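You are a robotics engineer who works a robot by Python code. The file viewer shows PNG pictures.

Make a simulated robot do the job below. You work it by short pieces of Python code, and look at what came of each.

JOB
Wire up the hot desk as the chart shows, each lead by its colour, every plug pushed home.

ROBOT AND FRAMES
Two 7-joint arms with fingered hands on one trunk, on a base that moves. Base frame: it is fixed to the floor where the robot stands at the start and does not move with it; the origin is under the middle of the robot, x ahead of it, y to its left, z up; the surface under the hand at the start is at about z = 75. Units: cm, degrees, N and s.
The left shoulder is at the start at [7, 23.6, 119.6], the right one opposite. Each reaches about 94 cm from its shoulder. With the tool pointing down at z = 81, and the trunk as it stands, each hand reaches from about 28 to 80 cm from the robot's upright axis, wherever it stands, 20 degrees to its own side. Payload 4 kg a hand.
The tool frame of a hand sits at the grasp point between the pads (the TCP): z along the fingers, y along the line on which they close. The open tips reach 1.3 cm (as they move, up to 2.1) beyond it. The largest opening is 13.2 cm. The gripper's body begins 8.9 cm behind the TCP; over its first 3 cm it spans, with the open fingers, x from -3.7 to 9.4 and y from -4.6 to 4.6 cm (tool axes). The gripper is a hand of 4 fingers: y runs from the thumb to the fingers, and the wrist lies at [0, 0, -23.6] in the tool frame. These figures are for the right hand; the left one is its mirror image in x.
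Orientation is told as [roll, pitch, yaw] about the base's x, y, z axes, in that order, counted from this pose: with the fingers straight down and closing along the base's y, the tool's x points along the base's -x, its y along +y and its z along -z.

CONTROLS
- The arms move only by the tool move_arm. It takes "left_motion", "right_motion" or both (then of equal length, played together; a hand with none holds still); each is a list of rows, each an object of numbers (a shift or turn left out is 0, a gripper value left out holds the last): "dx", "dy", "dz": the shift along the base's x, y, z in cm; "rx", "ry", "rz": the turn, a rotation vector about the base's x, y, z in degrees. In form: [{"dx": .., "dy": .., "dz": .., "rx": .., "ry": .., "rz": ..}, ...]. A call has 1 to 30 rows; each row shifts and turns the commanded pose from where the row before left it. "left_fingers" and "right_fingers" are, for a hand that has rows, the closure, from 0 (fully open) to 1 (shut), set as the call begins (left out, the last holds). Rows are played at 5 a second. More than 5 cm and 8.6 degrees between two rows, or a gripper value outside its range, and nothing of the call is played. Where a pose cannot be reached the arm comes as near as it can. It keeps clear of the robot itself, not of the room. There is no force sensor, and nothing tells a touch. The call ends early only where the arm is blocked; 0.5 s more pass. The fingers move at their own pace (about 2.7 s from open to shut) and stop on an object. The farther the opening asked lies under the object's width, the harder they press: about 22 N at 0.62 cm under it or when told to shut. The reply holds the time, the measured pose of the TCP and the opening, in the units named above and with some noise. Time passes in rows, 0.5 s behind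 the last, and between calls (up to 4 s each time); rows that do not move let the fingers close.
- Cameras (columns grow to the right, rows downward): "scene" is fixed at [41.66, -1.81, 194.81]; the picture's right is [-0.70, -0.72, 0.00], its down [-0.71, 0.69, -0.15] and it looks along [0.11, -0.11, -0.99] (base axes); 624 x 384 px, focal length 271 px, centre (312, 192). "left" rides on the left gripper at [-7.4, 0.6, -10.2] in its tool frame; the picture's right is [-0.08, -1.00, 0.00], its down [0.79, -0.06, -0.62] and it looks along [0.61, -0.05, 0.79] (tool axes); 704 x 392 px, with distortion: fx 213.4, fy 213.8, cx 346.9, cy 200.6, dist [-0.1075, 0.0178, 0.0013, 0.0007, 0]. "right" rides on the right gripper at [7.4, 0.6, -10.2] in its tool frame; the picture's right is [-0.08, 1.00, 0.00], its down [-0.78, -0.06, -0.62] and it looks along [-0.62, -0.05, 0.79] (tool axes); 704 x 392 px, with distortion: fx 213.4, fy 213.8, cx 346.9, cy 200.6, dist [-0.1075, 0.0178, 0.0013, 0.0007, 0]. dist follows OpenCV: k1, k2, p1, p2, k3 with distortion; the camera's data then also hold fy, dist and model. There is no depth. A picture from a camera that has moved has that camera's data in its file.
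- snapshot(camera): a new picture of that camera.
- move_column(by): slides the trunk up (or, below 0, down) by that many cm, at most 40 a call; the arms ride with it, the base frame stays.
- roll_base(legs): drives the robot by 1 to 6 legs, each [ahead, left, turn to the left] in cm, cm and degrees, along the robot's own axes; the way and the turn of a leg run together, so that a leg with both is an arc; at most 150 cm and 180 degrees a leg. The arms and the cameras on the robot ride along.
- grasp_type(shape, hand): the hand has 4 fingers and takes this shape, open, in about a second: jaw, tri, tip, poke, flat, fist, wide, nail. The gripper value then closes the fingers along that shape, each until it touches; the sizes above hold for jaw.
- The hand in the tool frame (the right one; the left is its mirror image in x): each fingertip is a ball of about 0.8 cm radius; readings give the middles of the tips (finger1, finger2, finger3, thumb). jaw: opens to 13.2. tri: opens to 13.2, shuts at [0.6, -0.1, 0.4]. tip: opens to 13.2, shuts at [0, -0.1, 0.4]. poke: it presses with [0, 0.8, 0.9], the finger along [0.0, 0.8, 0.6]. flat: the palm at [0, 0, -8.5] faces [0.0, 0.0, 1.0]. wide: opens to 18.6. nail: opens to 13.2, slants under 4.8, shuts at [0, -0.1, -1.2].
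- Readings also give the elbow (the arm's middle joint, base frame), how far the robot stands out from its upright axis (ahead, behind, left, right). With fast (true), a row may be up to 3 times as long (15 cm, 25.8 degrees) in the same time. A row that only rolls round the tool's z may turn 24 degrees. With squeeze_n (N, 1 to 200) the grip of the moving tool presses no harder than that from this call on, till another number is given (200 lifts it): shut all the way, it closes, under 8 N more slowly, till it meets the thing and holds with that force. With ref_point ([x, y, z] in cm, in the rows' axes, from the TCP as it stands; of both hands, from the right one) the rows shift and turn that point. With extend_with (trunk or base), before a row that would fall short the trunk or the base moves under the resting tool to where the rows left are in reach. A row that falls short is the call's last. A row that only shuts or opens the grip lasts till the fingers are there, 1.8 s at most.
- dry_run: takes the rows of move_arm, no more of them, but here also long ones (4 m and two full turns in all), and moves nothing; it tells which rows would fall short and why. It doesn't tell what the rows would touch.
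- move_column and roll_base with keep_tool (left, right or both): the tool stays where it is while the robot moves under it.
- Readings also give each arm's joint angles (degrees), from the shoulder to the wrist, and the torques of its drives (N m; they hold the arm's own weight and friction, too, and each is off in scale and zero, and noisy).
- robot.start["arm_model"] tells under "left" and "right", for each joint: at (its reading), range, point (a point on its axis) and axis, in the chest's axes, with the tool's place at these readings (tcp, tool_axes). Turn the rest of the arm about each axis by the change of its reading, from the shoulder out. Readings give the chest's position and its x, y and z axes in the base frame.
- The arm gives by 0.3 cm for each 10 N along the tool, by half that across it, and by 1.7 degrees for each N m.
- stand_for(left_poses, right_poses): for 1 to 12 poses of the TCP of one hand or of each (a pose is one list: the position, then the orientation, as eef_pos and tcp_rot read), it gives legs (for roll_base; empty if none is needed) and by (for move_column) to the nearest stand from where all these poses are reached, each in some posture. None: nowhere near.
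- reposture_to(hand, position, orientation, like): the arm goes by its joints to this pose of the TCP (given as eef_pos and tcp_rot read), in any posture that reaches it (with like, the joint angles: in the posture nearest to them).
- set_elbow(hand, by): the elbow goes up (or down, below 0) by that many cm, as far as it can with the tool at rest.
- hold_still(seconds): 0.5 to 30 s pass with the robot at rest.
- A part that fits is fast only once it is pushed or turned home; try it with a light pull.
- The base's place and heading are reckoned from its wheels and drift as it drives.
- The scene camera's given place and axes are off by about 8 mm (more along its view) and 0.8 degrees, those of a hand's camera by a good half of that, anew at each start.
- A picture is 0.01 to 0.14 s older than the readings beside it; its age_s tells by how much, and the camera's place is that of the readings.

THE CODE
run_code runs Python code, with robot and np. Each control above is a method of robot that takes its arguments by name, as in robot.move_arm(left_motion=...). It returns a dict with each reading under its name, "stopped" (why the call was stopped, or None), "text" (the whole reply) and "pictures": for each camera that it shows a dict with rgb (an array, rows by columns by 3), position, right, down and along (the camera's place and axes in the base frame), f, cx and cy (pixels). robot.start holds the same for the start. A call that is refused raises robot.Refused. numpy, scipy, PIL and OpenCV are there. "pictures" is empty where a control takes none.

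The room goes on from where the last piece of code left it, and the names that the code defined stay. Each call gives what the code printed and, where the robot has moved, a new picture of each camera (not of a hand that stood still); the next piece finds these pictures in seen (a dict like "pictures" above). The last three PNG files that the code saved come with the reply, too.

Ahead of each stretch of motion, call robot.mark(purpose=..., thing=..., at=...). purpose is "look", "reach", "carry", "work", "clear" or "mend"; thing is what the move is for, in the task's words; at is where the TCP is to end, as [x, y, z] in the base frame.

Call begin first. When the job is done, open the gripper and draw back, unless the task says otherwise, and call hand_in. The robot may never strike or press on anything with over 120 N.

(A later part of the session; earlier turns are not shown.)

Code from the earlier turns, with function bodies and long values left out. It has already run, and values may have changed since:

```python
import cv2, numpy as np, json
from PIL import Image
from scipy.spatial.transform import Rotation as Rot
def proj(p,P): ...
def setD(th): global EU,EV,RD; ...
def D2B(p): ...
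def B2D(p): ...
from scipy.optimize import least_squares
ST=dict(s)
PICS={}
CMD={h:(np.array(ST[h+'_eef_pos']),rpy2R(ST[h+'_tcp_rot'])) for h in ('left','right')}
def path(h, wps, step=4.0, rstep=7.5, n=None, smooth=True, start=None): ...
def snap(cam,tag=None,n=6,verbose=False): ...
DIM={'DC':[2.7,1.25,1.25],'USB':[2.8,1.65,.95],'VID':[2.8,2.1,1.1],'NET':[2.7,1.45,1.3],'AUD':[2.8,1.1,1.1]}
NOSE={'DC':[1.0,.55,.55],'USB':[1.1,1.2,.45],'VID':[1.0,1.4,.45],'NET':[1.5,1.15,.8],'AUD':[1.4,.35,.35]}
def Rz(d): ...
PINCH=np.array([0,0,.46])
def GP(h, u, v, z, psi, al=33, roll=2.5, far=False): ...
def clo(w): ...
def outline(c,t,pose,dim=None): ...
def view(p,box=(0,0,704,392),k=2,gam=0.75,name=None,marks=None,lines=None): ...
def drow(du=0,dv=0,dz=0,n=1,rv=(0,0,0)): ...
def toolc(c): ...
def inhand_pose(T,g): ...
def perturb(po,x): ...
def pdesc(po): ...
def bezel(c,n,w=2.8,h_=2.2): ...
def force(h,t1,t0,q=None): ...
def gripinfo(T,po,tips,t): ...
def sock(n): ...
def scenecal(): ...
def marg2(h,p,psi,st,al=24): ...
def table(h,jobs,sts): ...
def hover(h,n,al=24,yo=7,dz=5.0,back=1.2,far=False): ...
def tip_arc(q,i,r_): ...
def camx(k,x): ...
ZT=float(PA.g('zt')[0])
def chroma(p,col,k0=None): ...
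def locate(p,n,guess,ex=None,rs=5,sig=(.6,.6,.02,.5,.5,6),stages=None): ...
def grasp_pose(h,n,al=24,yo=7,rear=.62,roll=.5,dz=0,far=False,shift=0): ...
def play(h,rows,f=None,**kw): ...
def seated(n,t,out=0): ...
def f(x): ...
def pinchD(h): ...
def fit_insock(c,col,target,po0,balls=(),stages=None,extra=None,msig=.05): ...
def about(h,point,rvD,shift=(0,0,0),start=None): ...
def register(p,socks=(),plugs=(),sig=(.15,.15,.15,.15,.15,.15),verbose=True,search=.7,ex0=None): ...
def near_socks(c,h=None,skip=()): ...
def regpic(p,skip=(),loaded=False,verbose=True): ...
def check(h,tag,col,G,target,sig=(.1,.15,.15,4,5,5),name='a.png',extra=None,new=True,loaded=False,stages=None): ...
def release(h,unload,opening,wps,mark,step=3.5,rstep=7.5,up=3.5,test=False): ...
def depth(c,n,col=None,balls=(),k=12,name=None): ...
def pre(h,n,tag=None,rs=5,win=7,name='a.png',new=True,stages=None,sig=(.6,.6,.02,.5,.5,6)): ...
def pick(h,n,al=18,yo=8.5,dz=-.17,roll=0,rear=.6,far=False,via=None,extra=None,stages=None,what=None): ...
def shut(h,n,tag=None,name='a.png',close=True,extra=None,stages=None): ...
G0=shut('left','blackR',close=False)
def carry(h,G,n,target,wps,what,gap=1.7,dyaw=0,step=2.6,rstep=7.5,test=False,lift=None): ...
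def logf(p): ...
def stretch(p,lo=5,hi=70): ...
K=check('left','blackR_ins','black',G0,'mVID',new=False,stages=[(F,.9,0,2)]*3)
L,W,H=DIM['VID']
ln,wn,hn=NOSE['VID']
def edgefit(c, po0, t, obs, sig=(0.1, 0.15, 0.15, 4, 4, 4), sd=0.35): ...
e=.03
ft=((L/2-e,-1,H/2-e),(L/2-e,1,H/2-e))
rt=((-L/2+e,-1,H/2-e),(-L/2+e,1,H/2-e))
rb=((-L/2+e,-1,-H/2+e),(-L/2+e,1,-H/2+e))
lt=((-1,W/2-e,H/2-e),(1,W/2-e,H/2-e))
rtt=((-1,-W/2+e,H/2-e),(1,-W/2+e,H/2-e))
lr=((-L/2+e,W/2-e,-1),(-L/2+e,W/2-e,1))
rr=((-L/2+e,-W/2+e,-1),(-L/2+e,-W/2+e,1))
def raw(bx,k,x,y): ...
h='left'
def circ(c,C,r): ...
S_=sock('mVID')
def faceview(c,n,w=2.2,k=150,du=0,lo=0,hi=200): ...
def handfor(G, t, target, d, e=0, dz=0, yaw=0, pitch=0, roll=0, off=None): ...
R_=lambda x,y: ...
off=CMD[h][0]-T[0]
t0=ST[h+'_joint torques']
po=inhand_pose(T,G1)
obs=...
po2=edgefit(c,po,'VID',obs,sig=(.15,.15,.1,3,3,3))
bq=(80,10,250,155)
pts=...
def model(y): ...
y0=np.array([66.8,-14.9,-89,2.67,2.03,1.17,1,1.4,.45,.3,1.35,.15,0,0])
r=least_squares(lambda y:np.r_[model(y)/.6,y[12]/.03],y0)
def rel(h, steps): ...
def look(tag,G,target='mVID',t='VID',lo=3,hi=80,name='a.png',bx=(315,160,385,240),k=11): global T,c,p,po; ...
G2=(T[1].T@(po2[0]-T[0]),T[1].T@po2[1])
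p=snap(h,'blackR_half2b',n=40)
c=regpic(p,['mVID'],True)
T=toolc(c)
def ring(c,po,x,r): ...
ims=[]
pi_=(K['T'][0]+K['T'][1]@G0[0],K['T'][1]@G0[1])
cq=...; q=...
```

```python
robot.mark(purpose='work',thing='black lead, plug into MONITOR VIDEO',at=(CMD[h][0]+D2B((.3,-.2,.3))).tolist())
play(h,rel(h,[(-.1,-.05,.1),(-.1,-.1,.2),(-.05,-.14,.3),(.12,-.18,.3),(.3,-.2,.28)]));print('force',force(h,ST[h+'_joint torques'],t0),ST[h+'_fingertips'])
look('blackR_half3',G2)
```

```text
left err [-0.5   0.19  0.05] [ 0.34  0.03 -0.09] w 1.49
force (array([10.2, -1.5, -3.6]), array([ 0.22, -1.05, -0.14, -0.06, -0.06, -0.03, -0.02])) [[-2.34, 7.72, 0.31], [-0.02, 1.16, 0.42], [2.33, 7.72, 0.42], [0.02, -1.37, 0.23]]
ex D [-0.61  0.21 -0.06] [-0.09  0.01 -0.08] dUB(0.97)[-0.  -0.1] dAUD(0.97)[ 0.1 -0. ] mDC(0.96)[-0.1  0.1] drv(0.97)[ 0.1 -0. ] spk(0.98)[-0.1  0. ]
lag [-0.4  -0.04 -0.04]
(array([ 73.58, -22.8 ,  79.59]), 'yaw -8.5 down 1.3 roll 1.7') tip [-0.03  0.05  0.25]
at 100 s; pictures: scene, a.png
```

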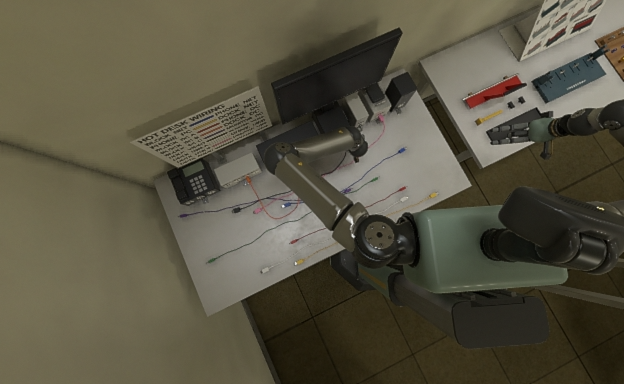

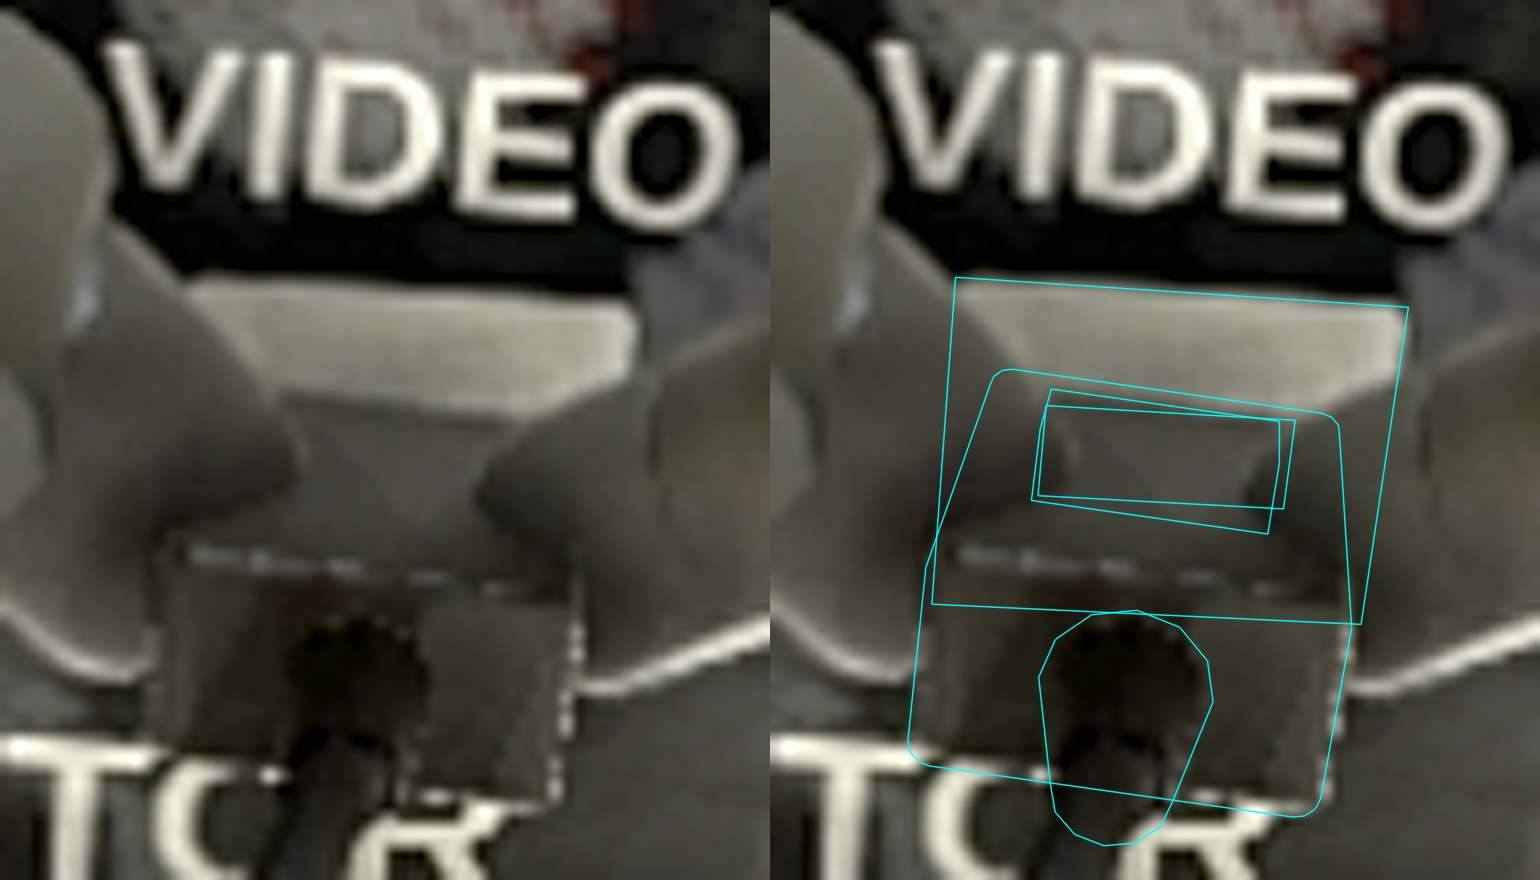

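```python
robot.mark(purpose='work',thing='black lead, plug into MONITOR VIDEO',at=(CMD[h][0]+D2B((-.1,.5,-.3))).tolist())
play(h,rel(h,[(-.25,.1,-.15),(-.27,.22,-.3),(-.27,.34,-.3),(-.25,.46,-.3),(-.1,.52,-.3)]));print('force',force(h,ST[h+'_joint torques'],t0),ST[h+'_fingertips'])
look('blackR_half4',G2)
```

```text
left err [-0.34 -0.21  0.25] [ 0.17  0.05 -0.19] w 1.51
force (array([10.1,  2.6, -4.6]), array([-0.11, -0.27, -0.28,  0.15,  0.03, -0.05,  0.08])) [[-2.34, 7.72, 0.31], [-0.02, 1.16, 0.42], [2.33, 7.72, 0.42], [0.02, -1.37, 0.23]]
ex D [-0.48 -0.23  0.07] [-0.02  0.   -0.01] dUB(0.97)[-0. -0.] dAUD(0.97)[ 0.1 -0. ] mDC(0.94)[-0.2  0.1] drv(0.97)[ 0.1 -0. ] spk(0.98)[-0.1 -0. ]
lag [-0.27 -0.46  0.09]
(array([ 73.61, -22.71,  79.42]), 'yaw -8.7 down 1.1 roll 1.5') tip [-0.    0.14  0.08]
at 101 s; pictures: scene, a.png
```

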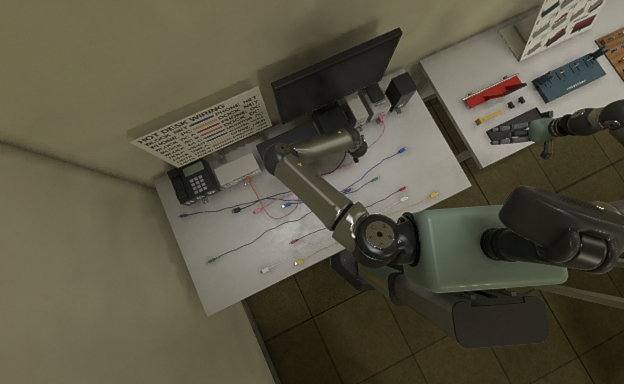

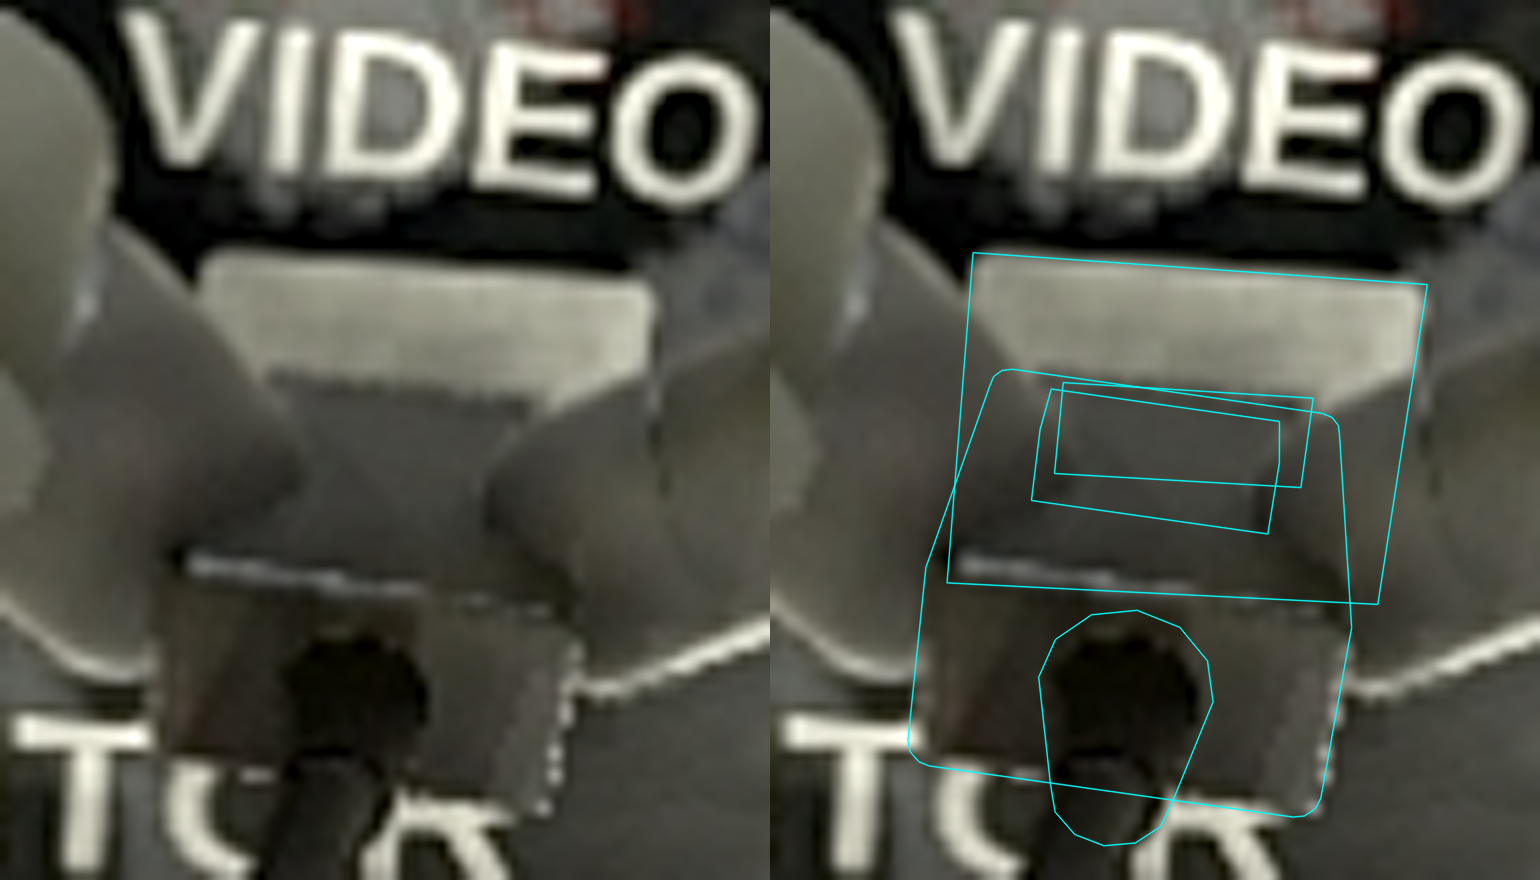

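```python
robot.mark(purpose='work',thing='black lead, plug into MONITOR VIDEO',at=(CMD[h][0]+D2B((.6,-.6,-.1))).tolist())
play(h,rel(h,[(.05,-.25,-.03),(.2,-.48,-.06),(.4,-.56,-.08),(.6,-.62,-.1)]));print('force',force(h,ST[h+'_joint torques'],t0),ST[h+'_fingertips'])
look('blackR_half5',G2);print([B2D(T[0]+T[1]@x).round(2) for x in p['tips']])
```

```text
left err [-0.68  0.26  0.08] [ 0.36  0.13 -0.19] w 1.56
force (array([18.4, -3.2, -9.6]), array([ 0.46, -1.72, -0.  , -0.23, -0.13, -0.02, -0.02])) [[-2.34, 7.72, 0.31], [-0.06, 1.2, 0.36], [2.33, 7.72, 0.42], [0.02, -1.37, 0.23]]
ex D [-0.87  0.27 -0.01] [-0.08  0.   -0.05] dUB(0.97)[-0.1 -0.1] dAUD(0.97)[ 0.1 -0.1] mDC(0.95)[-0.   0.1] drv(0.91)[0.3 0.2] spk(0.98)[-0. -0.]
lag [-0.67  0.02  0.01]
(array([ 73.81, -22.84,  79.24]), 'yaw -8.6 down 1.3 roll 1.7') tip [ 0.21  0.01 -0.1 ]
[array([ 70.8 , -30.15,  78.75]), array([ 73.93, -24.03,  79.38]), array([ 74.85, -30.72,  81.01]), array([ 74.4 , -21.5 ,  79.34])]
at 102 s; pictures: scene, a.png
```

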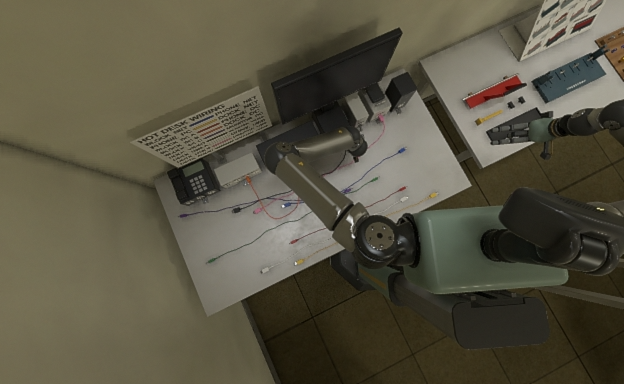

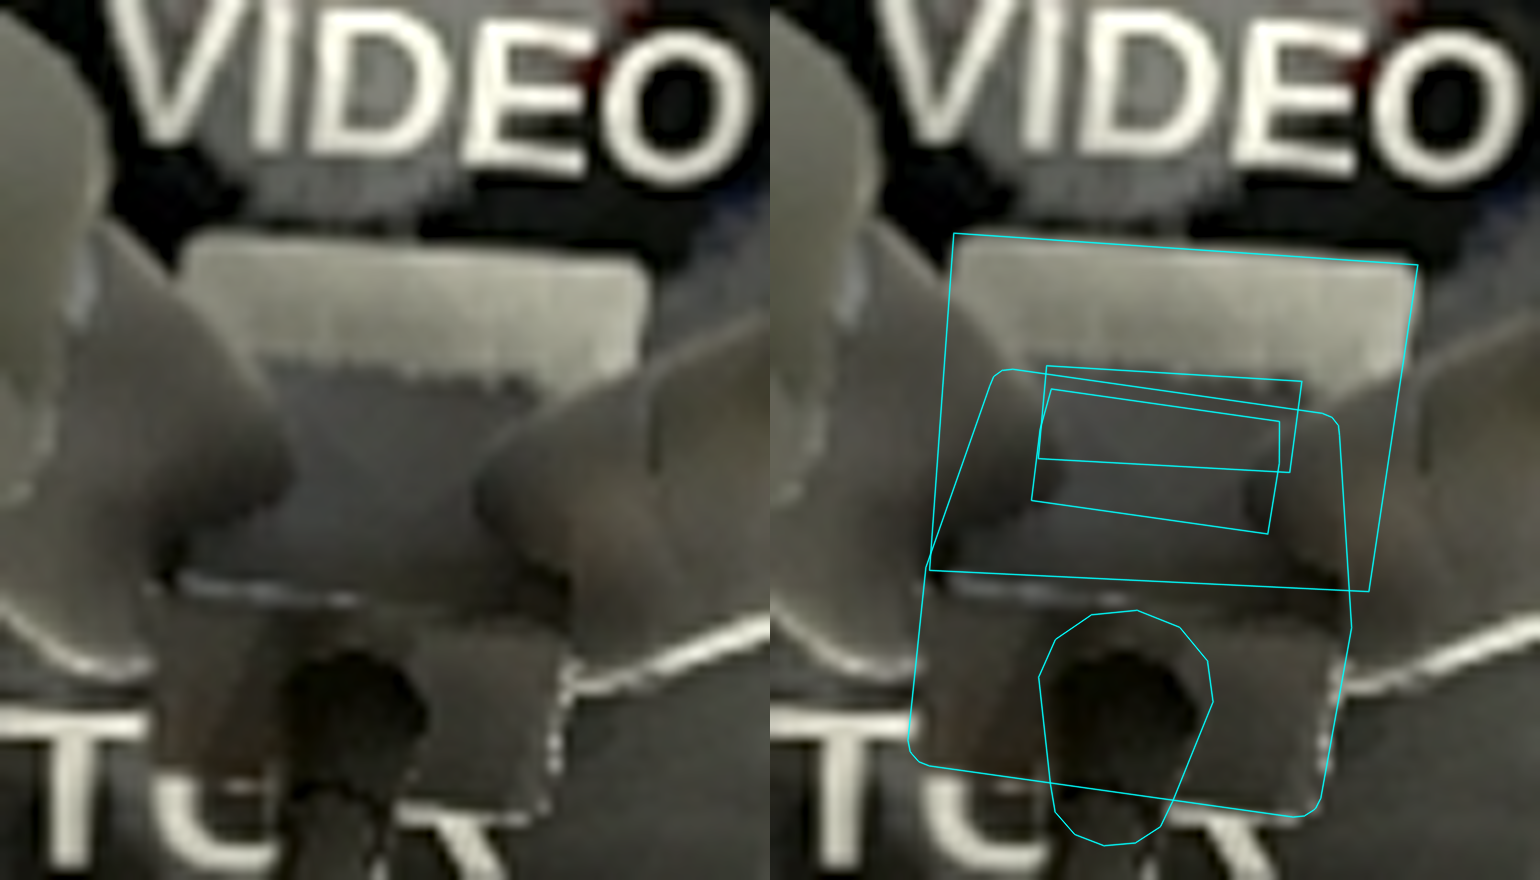

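```python
print(pinchD(h).round(2),PINCH)
S_=sock('mVID');tgt=GP(h,S_[0]-.5-2.67-.95,S_[1]+.5,S_[2]-.12,-4,20,0);tgt=(tgt[0]+off,tgt[1])
print(B2D(tgt[0]-CMD[h][0]).round(2),np.degrees(Rot.from_matrix(tgt[1]@CMD[h][1].T).magnitude()))
robot.mark(purpose='mend',thing='black lead, take the plug from behind to press it home',at=tgt[0].tolist())
play(h,drow(du=-.6,dv=.1))
play(h,drow(n=1)+path(h,[tgt],step=.8,rstep=4),clo(3.3));print(ST[h+'_fingertips'])
p=snap(h,'blackR_re2',n=16);c=regpic(p,['mVID']);T=toolc(c);print('lag',B2D(T[0]-p['tcp']+off).round(2));print([B2D(T[0]+T[1]@x).round(2) for x in p['tips']])
ps=stretch(p,3,80);bx=(315,165,385,245);po=seated('mVID','VID',.5)
Image.fromarray(np.hstack([view(ps,bx,11,gam=.8),view(ps,bx,11,gam=.8,lines=outline(c,'VID',po)+[bezel(c,'mVID'),bezel(c,'mVID',1.57,.61)])])).save('a.png')
```

```text
[ 75.12 -23.13  79.24] [0.   0.   0.46]
[-3.05  0.14 -0.02] 12.739793206329814
left err [-0.12  0.15  0.1 ] [ 0.32 -0.17  0.11] w 1.56
left err [-0.    0.1   0.06] [ 0.07 -0.31  0.03] w 3.44
[[-2.3, 10.15, -1.16], [-0.03, 2.47, 0.51], [2.26, 10.11, -0.99], [0.0, -2.65, 0.2]]
ex D [-0.13  0.17 -0.04] [-0.01  0.02 -0.01] dVID(0.97)[ 0. -0.] dUA(0.99)[-0.  -0.1] dUB(0.97)[-0.1 -0. ] dAUD(0.98)[0.2 0.1] mDC(0.39)[4.4 4.8] drv(0.42)[2.6 0.4] spk(0.99)[-0. -0.]
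lag [ 0.08 -0.06 -0.02]
[array([ 68.47, -32.7 ,  79.87]), array([ 71.7 , -25.22,  79.09]), array([ 72.8 , -32.96,  81.29]), array([ 71.97, -20.11,  79.39])]
at 105 s; pictures: scene, left, a.png
```

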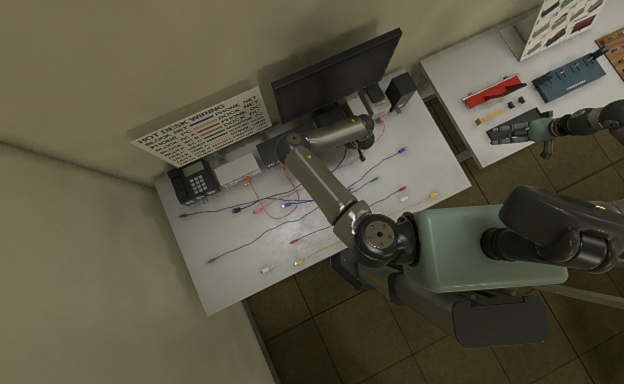

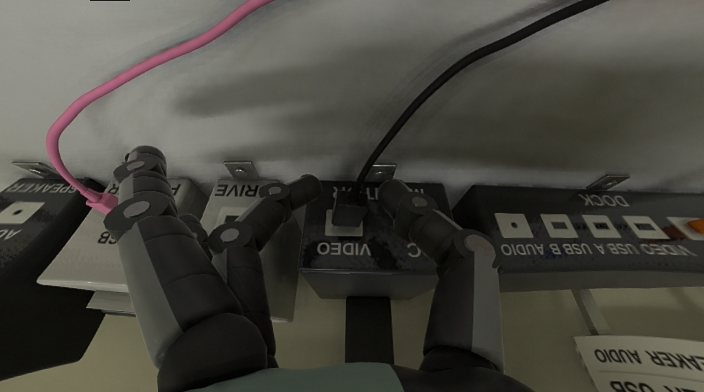

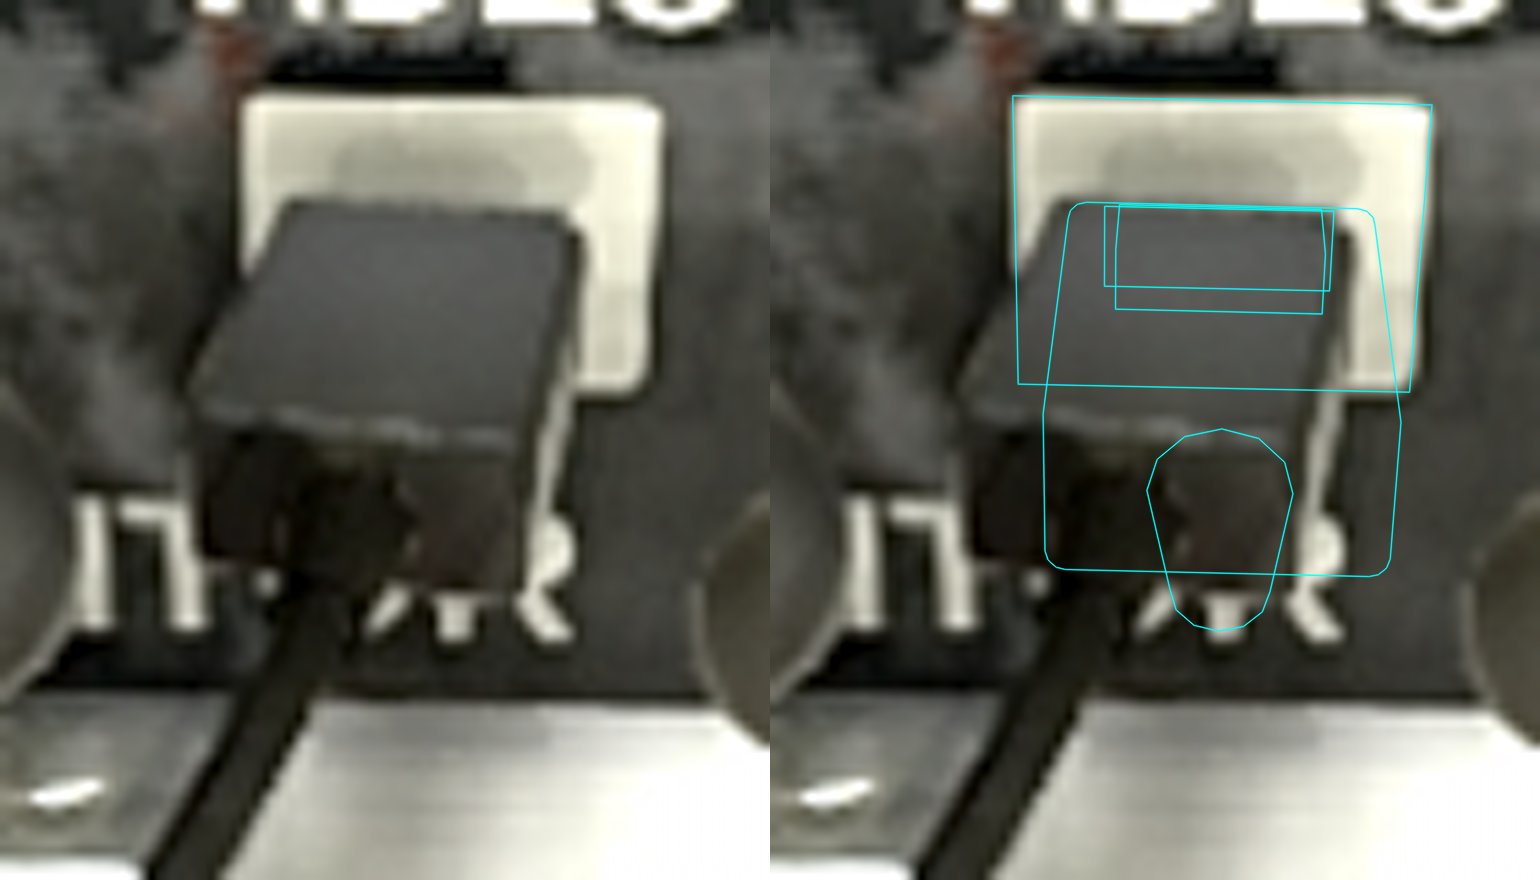

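```python
fr_=((L/2-e,-W/2+e,-1),(L/2-e,-W/2+e,1))
obs=[(R_(310,201),*ft),(R_(540,212),*ft),(R_(230,410),*rt),(R_(490,437),*rt),(R_(230,566),*rb),(R_(470,592),*rb),(R_(272,225),*lt),(R_(205,355),*lt),(R_(194,470),*lr),(R_(200,540),*lr),(R_(582,260),*fr_),(R_(578,320),*fr_),(R_(527,480),*rr),(R_(522,570),*rr)]
po=edgefit(c,seated('mVID','VID',.5),'VID',obs,sig=(.5,.5,.5,10,10,10));print(pdesc(po),'front',(B2D(po[0]+po[1][:,0]*L/2)-S_).round(2))
a_=B2D(po[1][:,0]);d_=B2D(po[0])-S_;print('mouth',(d_-a_*d_[0]/a_[0]).round(2))
# with the mouth fixed on the axis
def f(y):
    po_=perturb(po,y);e_=[]
    for uv,A,B in obs:
        a,b=proj(c,po_[0]+np.array([A,B],float)@po_[1].T);d=(b-a)/np.linalg.norm(b-a);e_.append((uv-a)@[-d[1],d[0]])
    a_=B2D(po_[1][:,0]);d_=B2D(po_[0])-S_;m=(d_-a_*d_[0]/a_[0])[1:]
    return np.r_[np.array(e_)/.35,m/.05]
r=least_squares(f,np.zeros(6));po=perturb(po,r.x);print(pdesc(po),'front',(B2D(po[0]+po[1][:,0]*L/2)-S_).round(2),(r.fun*.35).round(1))
print('boot point',B2D(po[0]-po[1][:,0]*(L/2+.8)).round(2),'pinch',B2D(T[0]+T[1]@PINCH).round(2))
Image.fromarray(np.hstack([view(ps,bx,11,gam=.8),view(ps,bx,11,gam=.8,lines=outline(c,'VID',po)+[bezel(c,'mVID')])])).save('a.png')
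```

```text
[-0.    0.32 -0.04 -1.49 -3.24 -9.42] [-0.31  0.25  0.15 -0.2   0.01 -0.18 -0.06 -0.49  0.27  0.31  0.13 -0.06
  0.09 -0.21]
(array([ 74.08, -22.88,  79.24]), 'yaw -9.7 down -3.3 roll -1.2') front [-0.52  0.09  0.03]
mouth [-0.    0.01  0.06]
(array([ 74.13, -22.88,  79.22]), 'yaw -9.8 down -3.4 roll -1.3') front [-0.47  0.09  0.01] [-0.2  0.3  0.2 -0.2 -0.  -0.2 -0.1 -0.6  0.2  0.2  0.2 -0.   0.2 -0.1
  0.1  0.2]
boot point [ 72.03 -22.52  79.09] pinch [ 71.88 -22.76  79.14]
at 105 s; pictures: a.png
```

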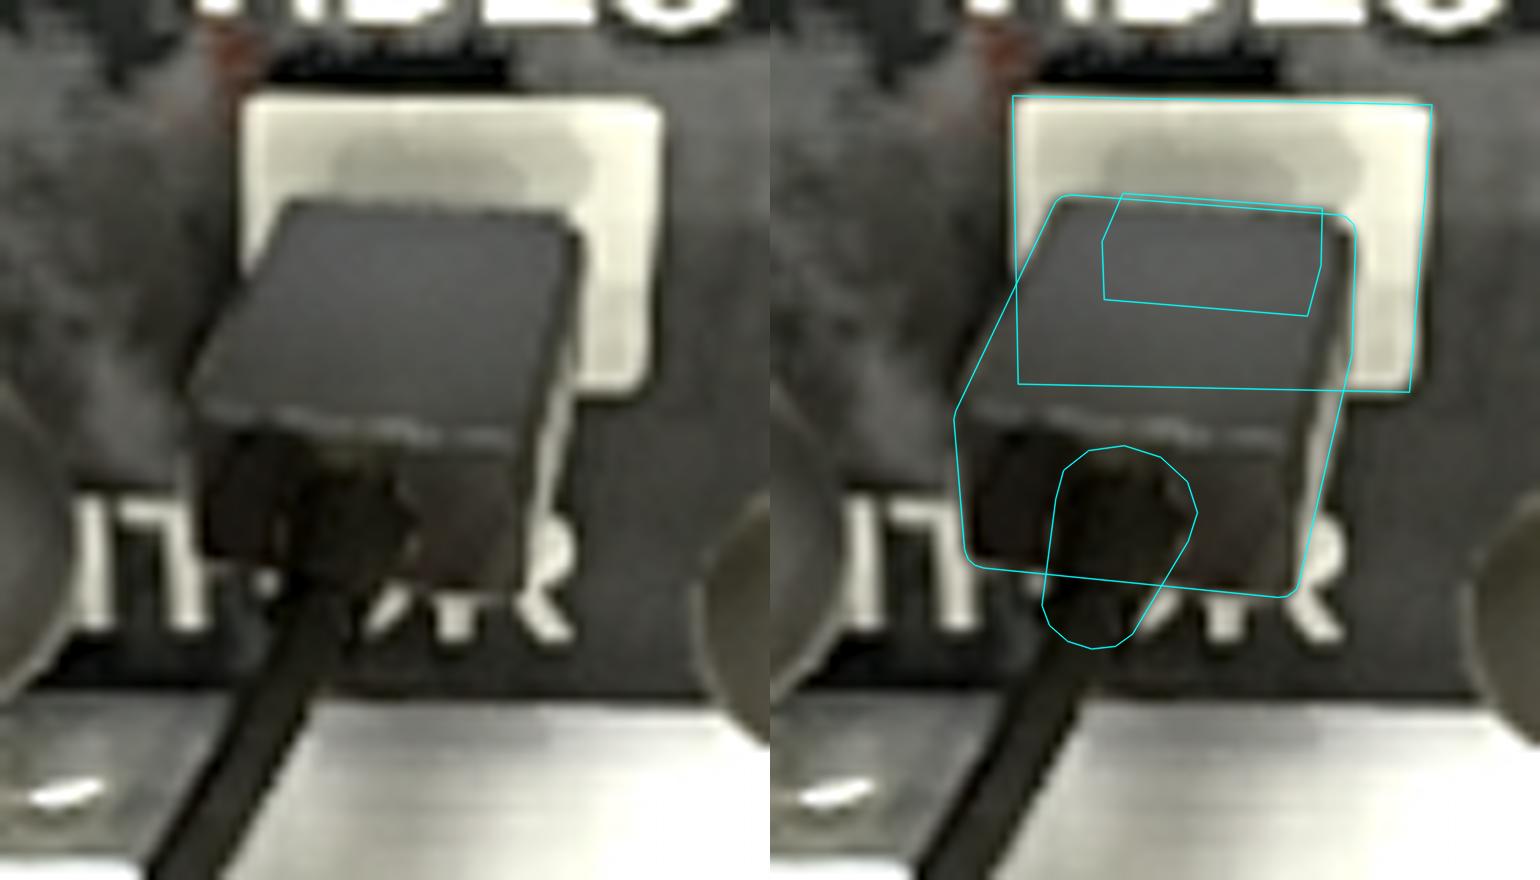

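```python
t0=ST[h+'_joint torques']
robot.mark(purpose='work',thing='black lead, press the plug home in MONITOR VIDEO',at=(CMD[h][0]+D2B((1.3,-.55,.08))).tolist())
play(h,drow(n=1),1.0);print(ST[h+'_fingertips'])
play(h,rel(h,[(.1,-.25,.03),(.3,-.5,.06),(.6,-.55,.08),(.95,-.55,.08),(1.3,-.55,.08)]));print('force',force(h,ST[h+'_joint torques'],t0),ST[h+'_fingertips'])
p=snap(h,'blackR_home3',n=16);c=regpic(p,['mVID'],True);T=toolc(c);print('lag',B2D(T[0]-p['tcp']+off).round(2));print([B2D(T[0]+T[1]@x).round(2) for x in p['tips']])
ps=stretch(p,3,80);po=seated('mVID','VID',0)
Image.fromarray(np.hstack([view(ps,bx,11,gam=.8),view(ps,bx,11,gam=.8,lines=outline(c,'VID',po)+[bezel(c,'mVID')])])).save('a.png')
```

```text
left err [-0.01  0.07  0.04] [ 0.07 -0.31 -0.07] w 0.16
[[-2.23, 8.71, -0.12], [0.02, 0.37, 0.52], [2.21, 8.6, -0.07], [0.05, -1.46, 0.29]]
left err [-0.72  0.17 -0.1 ] [ 0.21  0.29 -0.23] w 0.12
force (array([22.7, -1.6, -8.7]), array([-0.15, -1.19, -0.1 , -0.01, -0.06, -0.05, -0.14])) [[-2.22, 9.45, -0.58], [-0.03, 0.23, 0.49], [2.32, 9.46, -0.5], [0.05, -1.46, 0.29]]
ex D [-1.02  0.35 -0.08] [-0.08 -0.   -0.06] dVID(0.97)[0.1 0. ] dUA(0.97)[-0.1 -0.2] dUB(0.97)[-0.1  0. ] dAUD(0.98)[-0.   0.1] mDC(0.34)[1.8 4.1] drv(0.97)[ 0.1 -0. ] spk(0.99)[-0.1  0. ]
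lag [-0.81  0.1  -0.06]
[array([ 69.15, -32.39,  79.4 ]), array([ 72.24, -23.37,  79.15]), array([ 73.44, -32.72,  80.85]), array([ 72.38, -21.69,  79.36])]
at 110 s; pictures: scene, left, a.png
```

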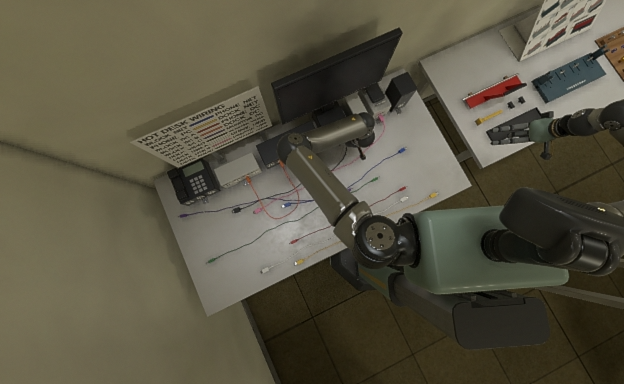

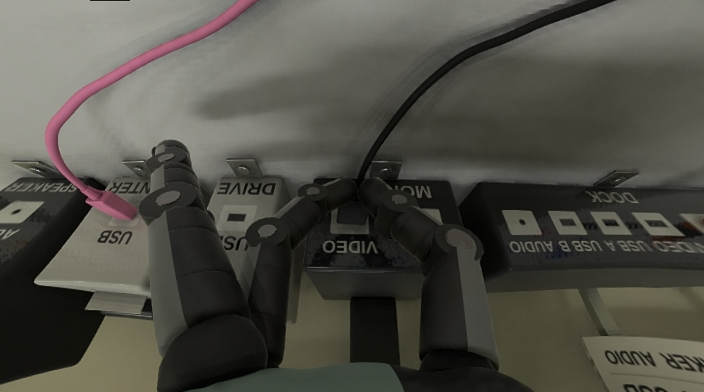

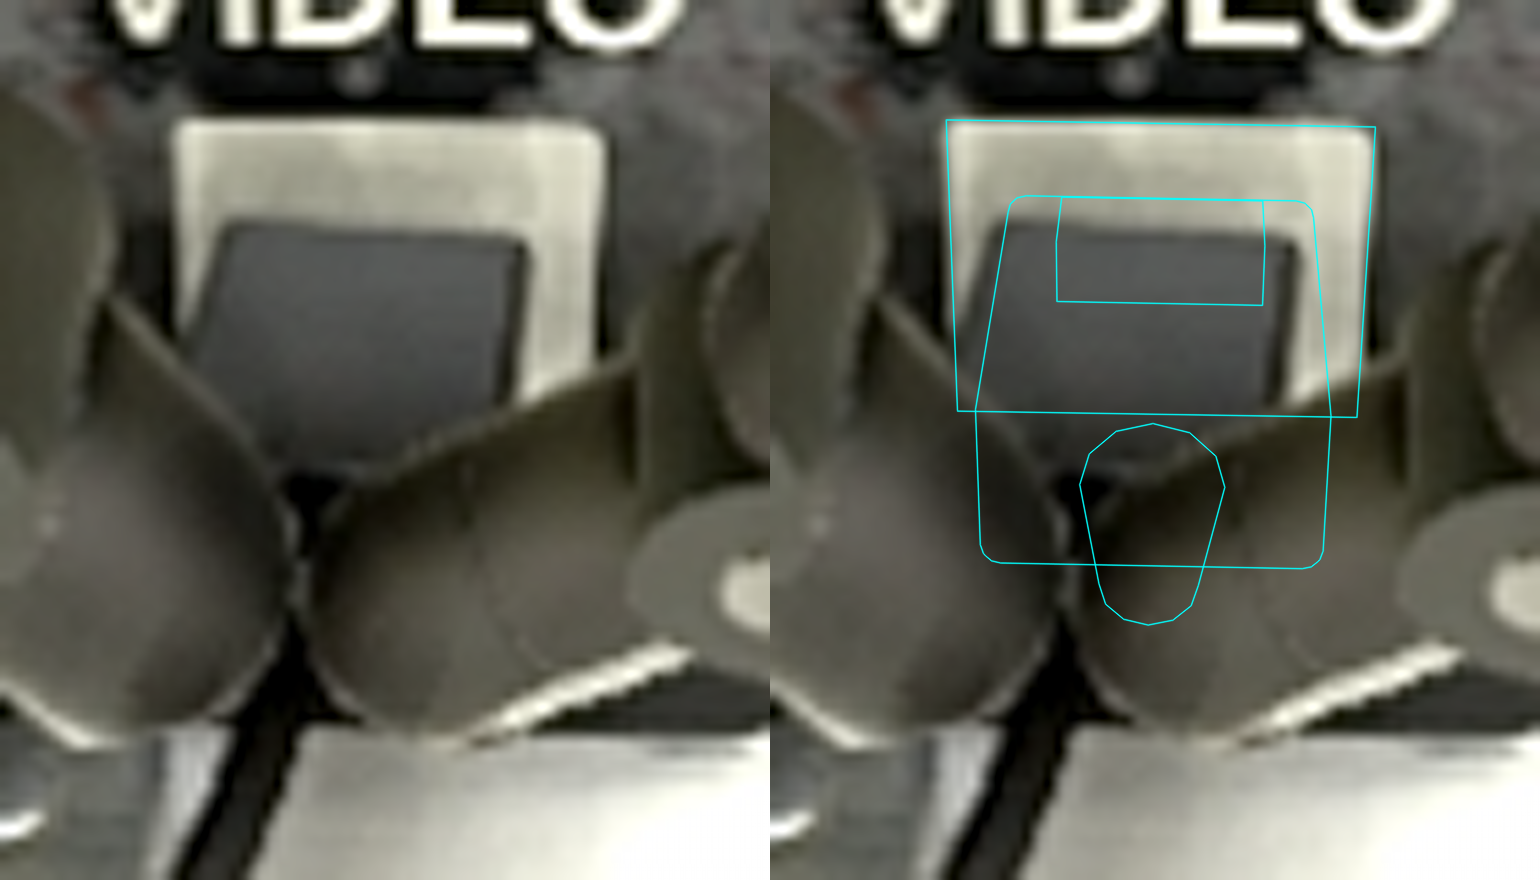

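```python
def sockfit(c,t,target,obs,po,msig=.05):
    S_=sock(target);L=DIM[t][0]
    def f(y):
        po_=perturb(po,y);e_=[]
        for uv,A,B in obs:
            a,b=proj(c,po_[0]+np.array([A,B],float)@po_[1].T);d=(b-a)/np.linalg.norm(b-a);e_.append((uv-a)@[-d[1],d[0]])
        a_=B2D(po_[1][:,0]);d_=B2D(po_[0])-S_;m=(d_-a_*d_[0]/a_[0])[1:]
        return np.r_[np.array(e_)/.35,m/msig,y[3]/3]
    r=least_squares(f,np.zeros(6));po=perturb(po,r.x);cov=np.sqrt(np.diag(np.linalg.inv(r.jac.T@r.jac)));print(pdesc(po),'front',(B2D(po[0]+po[1][:,0]*L/2)-S_).round(2),(r.fun*.35).round(1),'+-',cov.round(2));return po
obs=[(R_(250,221),*ft),(R_(500,240),*ft),(R_(315,468),*rt),(R_(213,260),*lt),(R_(187,340),*lt),(R_(510,280),*rtt),(R_(495,390),*rtt),(R_(528,290),*fr_),(R_(522,360),*fr_)]
po=sockfit(c,'VID','mVID',obs,seated('mVID','VID',.4));gripinfo(T,po,[p['tips'][1],p['tips'][3]],'VID')
Image.fromarray(np.hstack([view(ps,bx,11,gam=.8),view(ps,bx,11,gam=.8,lines=outline(c,'VID',po)+[bezel(c,'mVID')])])).save('a.png')
```

```text
(array([ 74.35, -22.96,  79.11]), 'yaw -7.8 down -5.1 roll -1.2') front [-0.25  0.06 -0.06] [ 0.1 -0.3  0.1  0.   0.5 -0.7 -0.1  0.3 -0.2  0.2 -0.3 -0.2] +- [0.09 0.01 0.04 1.   0.85 0.83]
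tips in plug frame (from front) [array([-3.35, -0.7 ,  0.2 ]), array([-3.43,  0.98,  0.47])]
at 110 s; pictures: a.png
```

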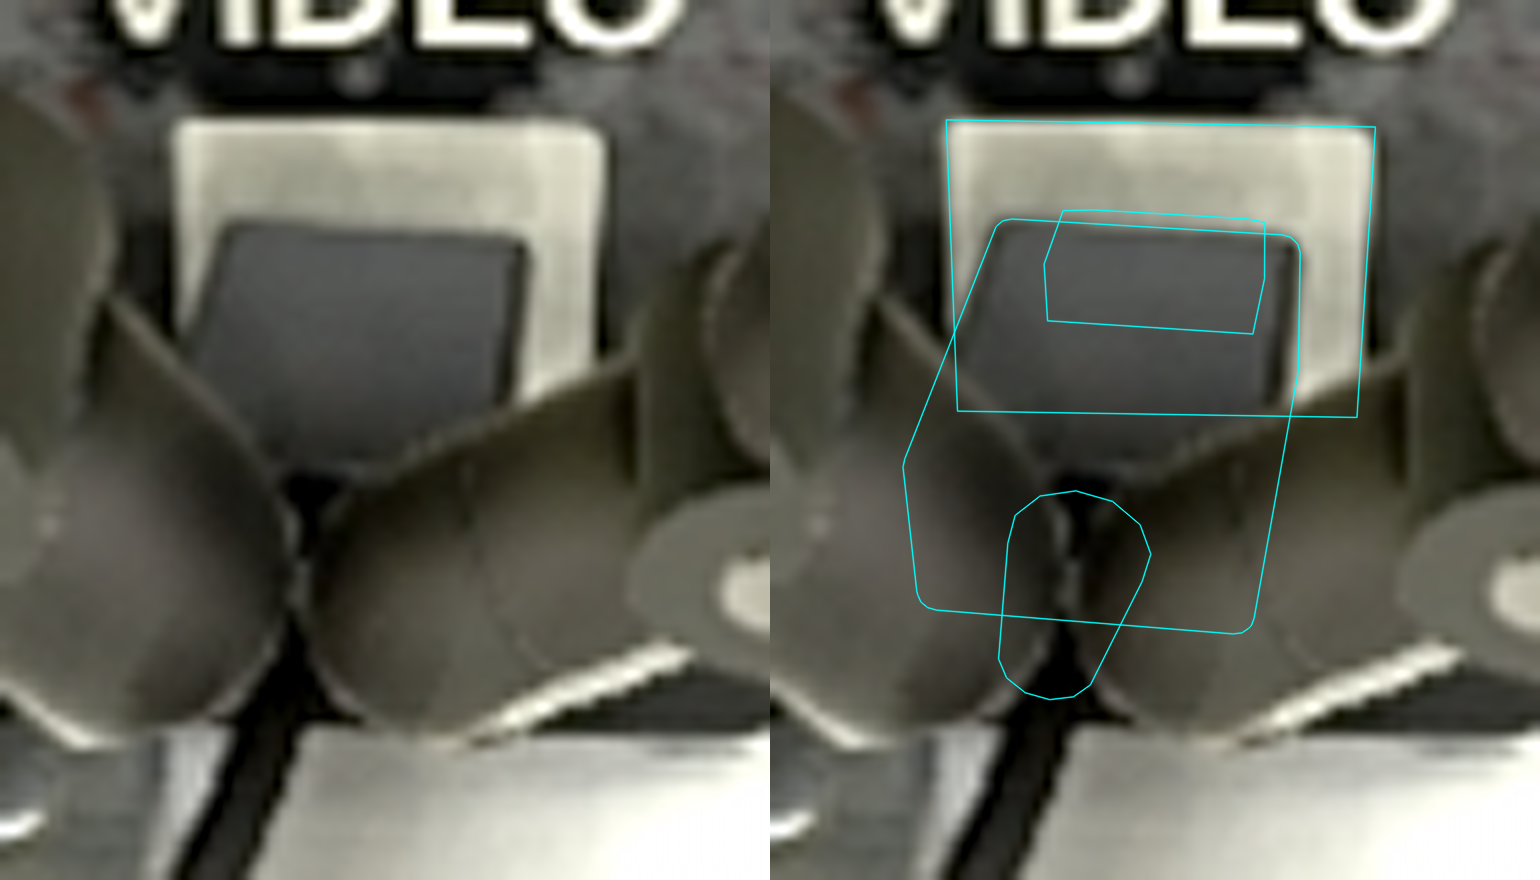

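```python
robot.mark(purpose='work',thing='black lead, press the plug home in MONITOR VIDEO',at=(CMD[h][0]+D2B((.15,-.6,.3))).tolist())
play(h,rel(h,[(-.1,-.22,.1),(-.05,-.44,.22),(.15,-.6,.3)]));print('force',force(h,ST[h+'_joint torques'],t0),ST[h+'_fingertips'])
p=snap(h,'blackR_home4',n=16);c=regpic(p,['mVID'],True);T=toolc(c);print('lag',B2D(T[0]-p['tcp']+off).round(2));print([B2D(T[0]+T[1]@x).round(2) for x in p['tips']])
ps=stretch(p,3,80);po=seated('mVID','VID',0)
Image.fromarray(np.hstack([view(ps,bx,11,gam=.8),view(ps,bx,11,gam=.8,lines=outline(c,'VID',po)+[bezel(c,'mVID')])])).save('a.png')
```

```text
left err [-0.87  0.53 -0.05] [0.3  0.28 0.3 ] w 0.13
force (array([23.1, -3.1, -8. ]), array([ 0.11, -2.53, -0.14, -0.37, -0.13, -0.04, -0.35])) [[-2.27, 9.29, -0.48], [-0.03, 0.23, 0.49], [2.28, 9.3, -0.37], [-0.04, -1.52, 0.28]]
ex D [-1.01  0.51 -0.23] [-0.01  0.   -0.16] dVID(0.96)[-0.2  0. ] dUA(0.98)[ 0.1 -0. ] dUB(0.97)[ 0. -0.] dAUD(0.97)[0.3 0.1] mDC(0.33)[ 4.8 -0.1] drv(0.97)[-0.1 -0.1]
lag [-0.8   0.26 -0.21]
[array([ 69.37, -32.7 ,  79.41]), array([ 72.41, -23.82,  79.3 ]), array([ 73.68, -33.  ,  80.84]), array([ 72.44, -22.07,  79.5 ])]
at 110 s; pictures: scene, left, a.png
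```

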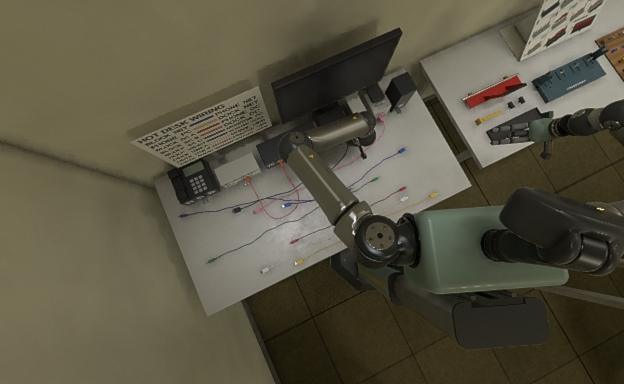

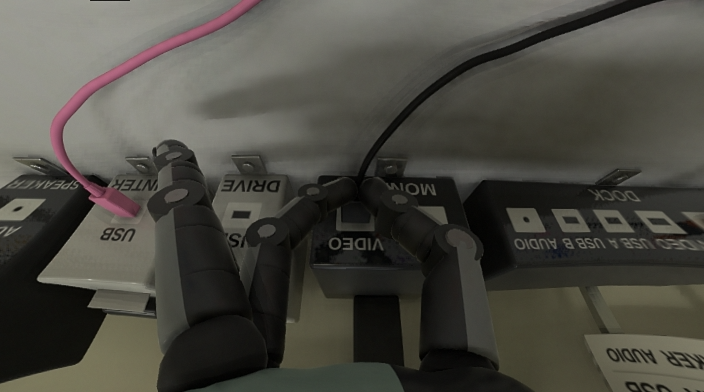

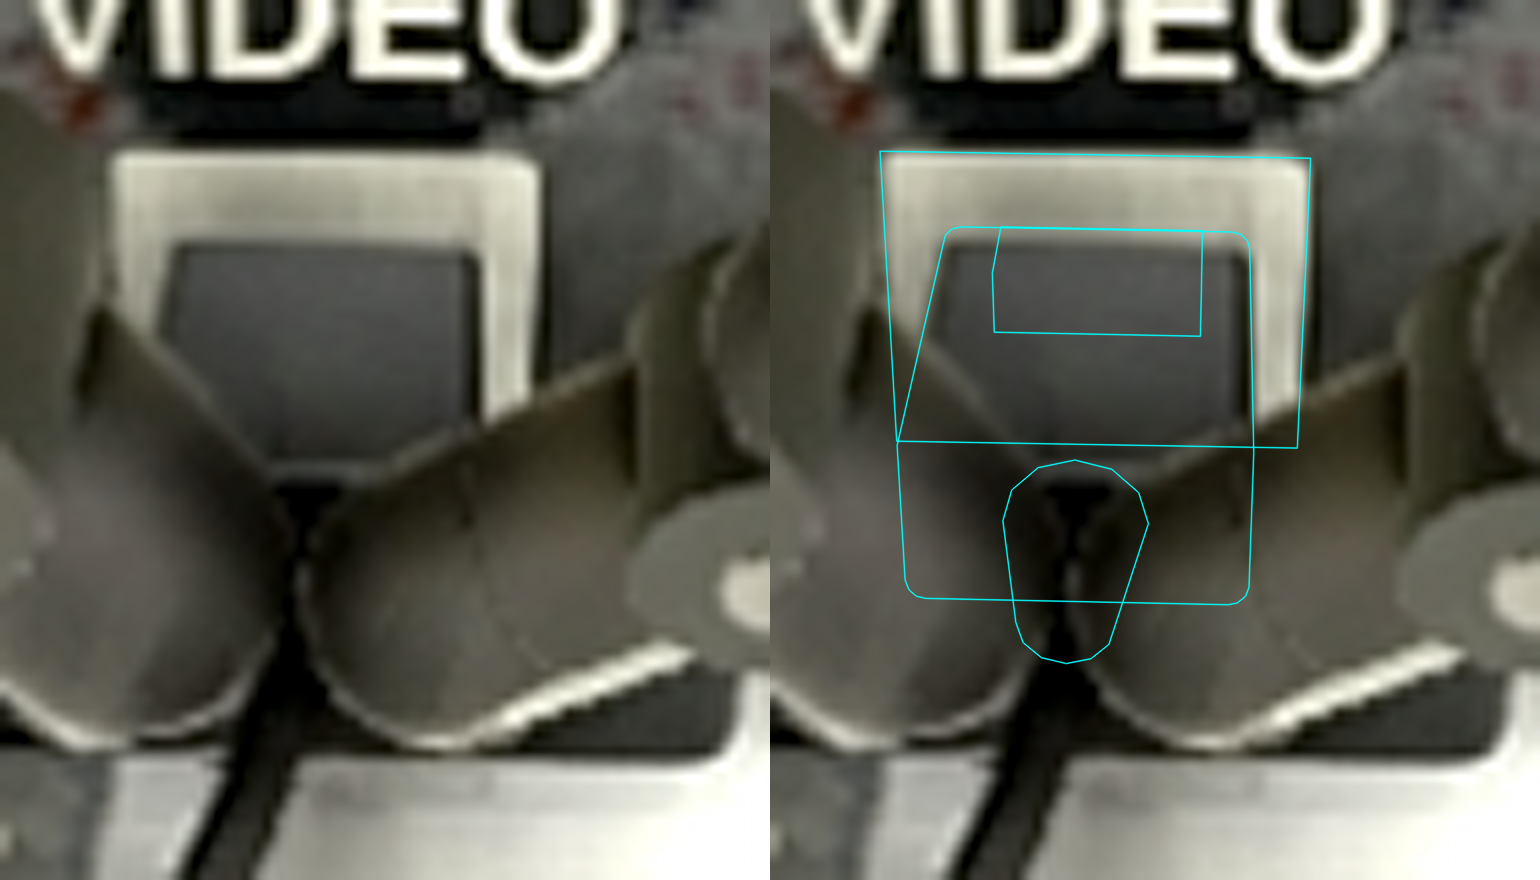

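```python
obs=[(R_(200,240),*ft),(R_(450,249),*ft),(R_(315,468),*rt),(R_(168,270),*lt),(R_(158,330),*lt),(R_(482,290),*rtt),(R_(484,400),*rtt)]
po=sockfit(c,'VID','mVID',obs,seated('mVID','VID',.1));gripinfo(T,po,[p['tips'][1],p['tips'][3]],'VID')
im=depth(c,'prn')
```

```text
(array([ 74.38, -23.22,  79.26]), 'yaw 0.4 down -1.9 roll 1.3') front [-0.2  -0.01  0.02] [ 0.  -0.  -0.  -0.2 -0.1  0.3  0.  -0.   0.2  0.2] +- [0.09 0.02 0.05 1.29 0.81 1.03]
tips in plug frame (from front) [array([-3.31, -0.58,  0.11]), array([-3.26,  1.17,  0.27])]
prn (array([ 74.46, -41.82,  79.28]), 'yaw -0.8 down 0.1 roll 2.4') front-sock [-0.03  0.02 -0.01] +- 0.05 bias -0.3 n 132 res 0.07
at 110 s; pictures: none, as the robot has not moved
```

```python
robot.mark(purpose='work',thing='black lead, press the plug home in MONITOR VIDEO',at=(CMD[h][0]+D2B((.4,.1,.05))).tolist())
play(h,rel(h,[(.2,.05,.03),(.4,.1,.05)]));print('force',force(h,ST[h+'_joint torques'],t0),ST[h+'_fingertips'])
p=snap(h,'blackR_home5',n=16);c=regpic(p,['mVID'],True);T=toolc(c);print('lag',B2D(T[0]-p['tcp']+off).round(2));print([B2D(T[0]+T[1]@x).round(2) for x in p['tips']])
ps=stretch(p,3,80);po=seated('mVID','VID',0)
Image.fromarray(np.hstack([view(ps,bx,11,gam=.8),view(ps,bx,11,gam=.8,lines=outline(c,'VID',po)+[bezel(c,'mVID')])])).save('a.png')
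```

```text
left err [-1.22  0.44 -0.05] [0.32 0.58 0.1 ] w 0.16
force (array([ 34.3,  -3.1, -11.5]), array([-0.02, -2.48, -0.15, -0.27, -0.13, -0.05, -0.44])) [[-2.27, 9.29, -0.48], [-0.03, 0.23, 0.49], [2.28, 9.3, -0.37], [-0.03, -1.4, 0.22]]
ex D [-1.41  0.43 -0.2 ] [-0.11  0.01 -0.06] dVID(0.97)[ 0. -0.] dUA(0.98)[ 0.  -0.1] dUB(0.97)[-0.1 -0. ] dAUD(0.98)[0.  0.1] mDC(0.33)[ 5.1 -0.6] drv(0.97)[ 0.1 -0.1] spk(0.99)[-0.  0.]
lag [-1.2   0.18 -0.19]
[array([ 69.37, -32.68,  79.5 ]), array([ 72.41, -23.8 ,  79.37]), array([ 73.68, -32.98,  80.91]), array([ 72.43, -22.17,  79.63])]
at 111 s; pictures: scene, a.png
```

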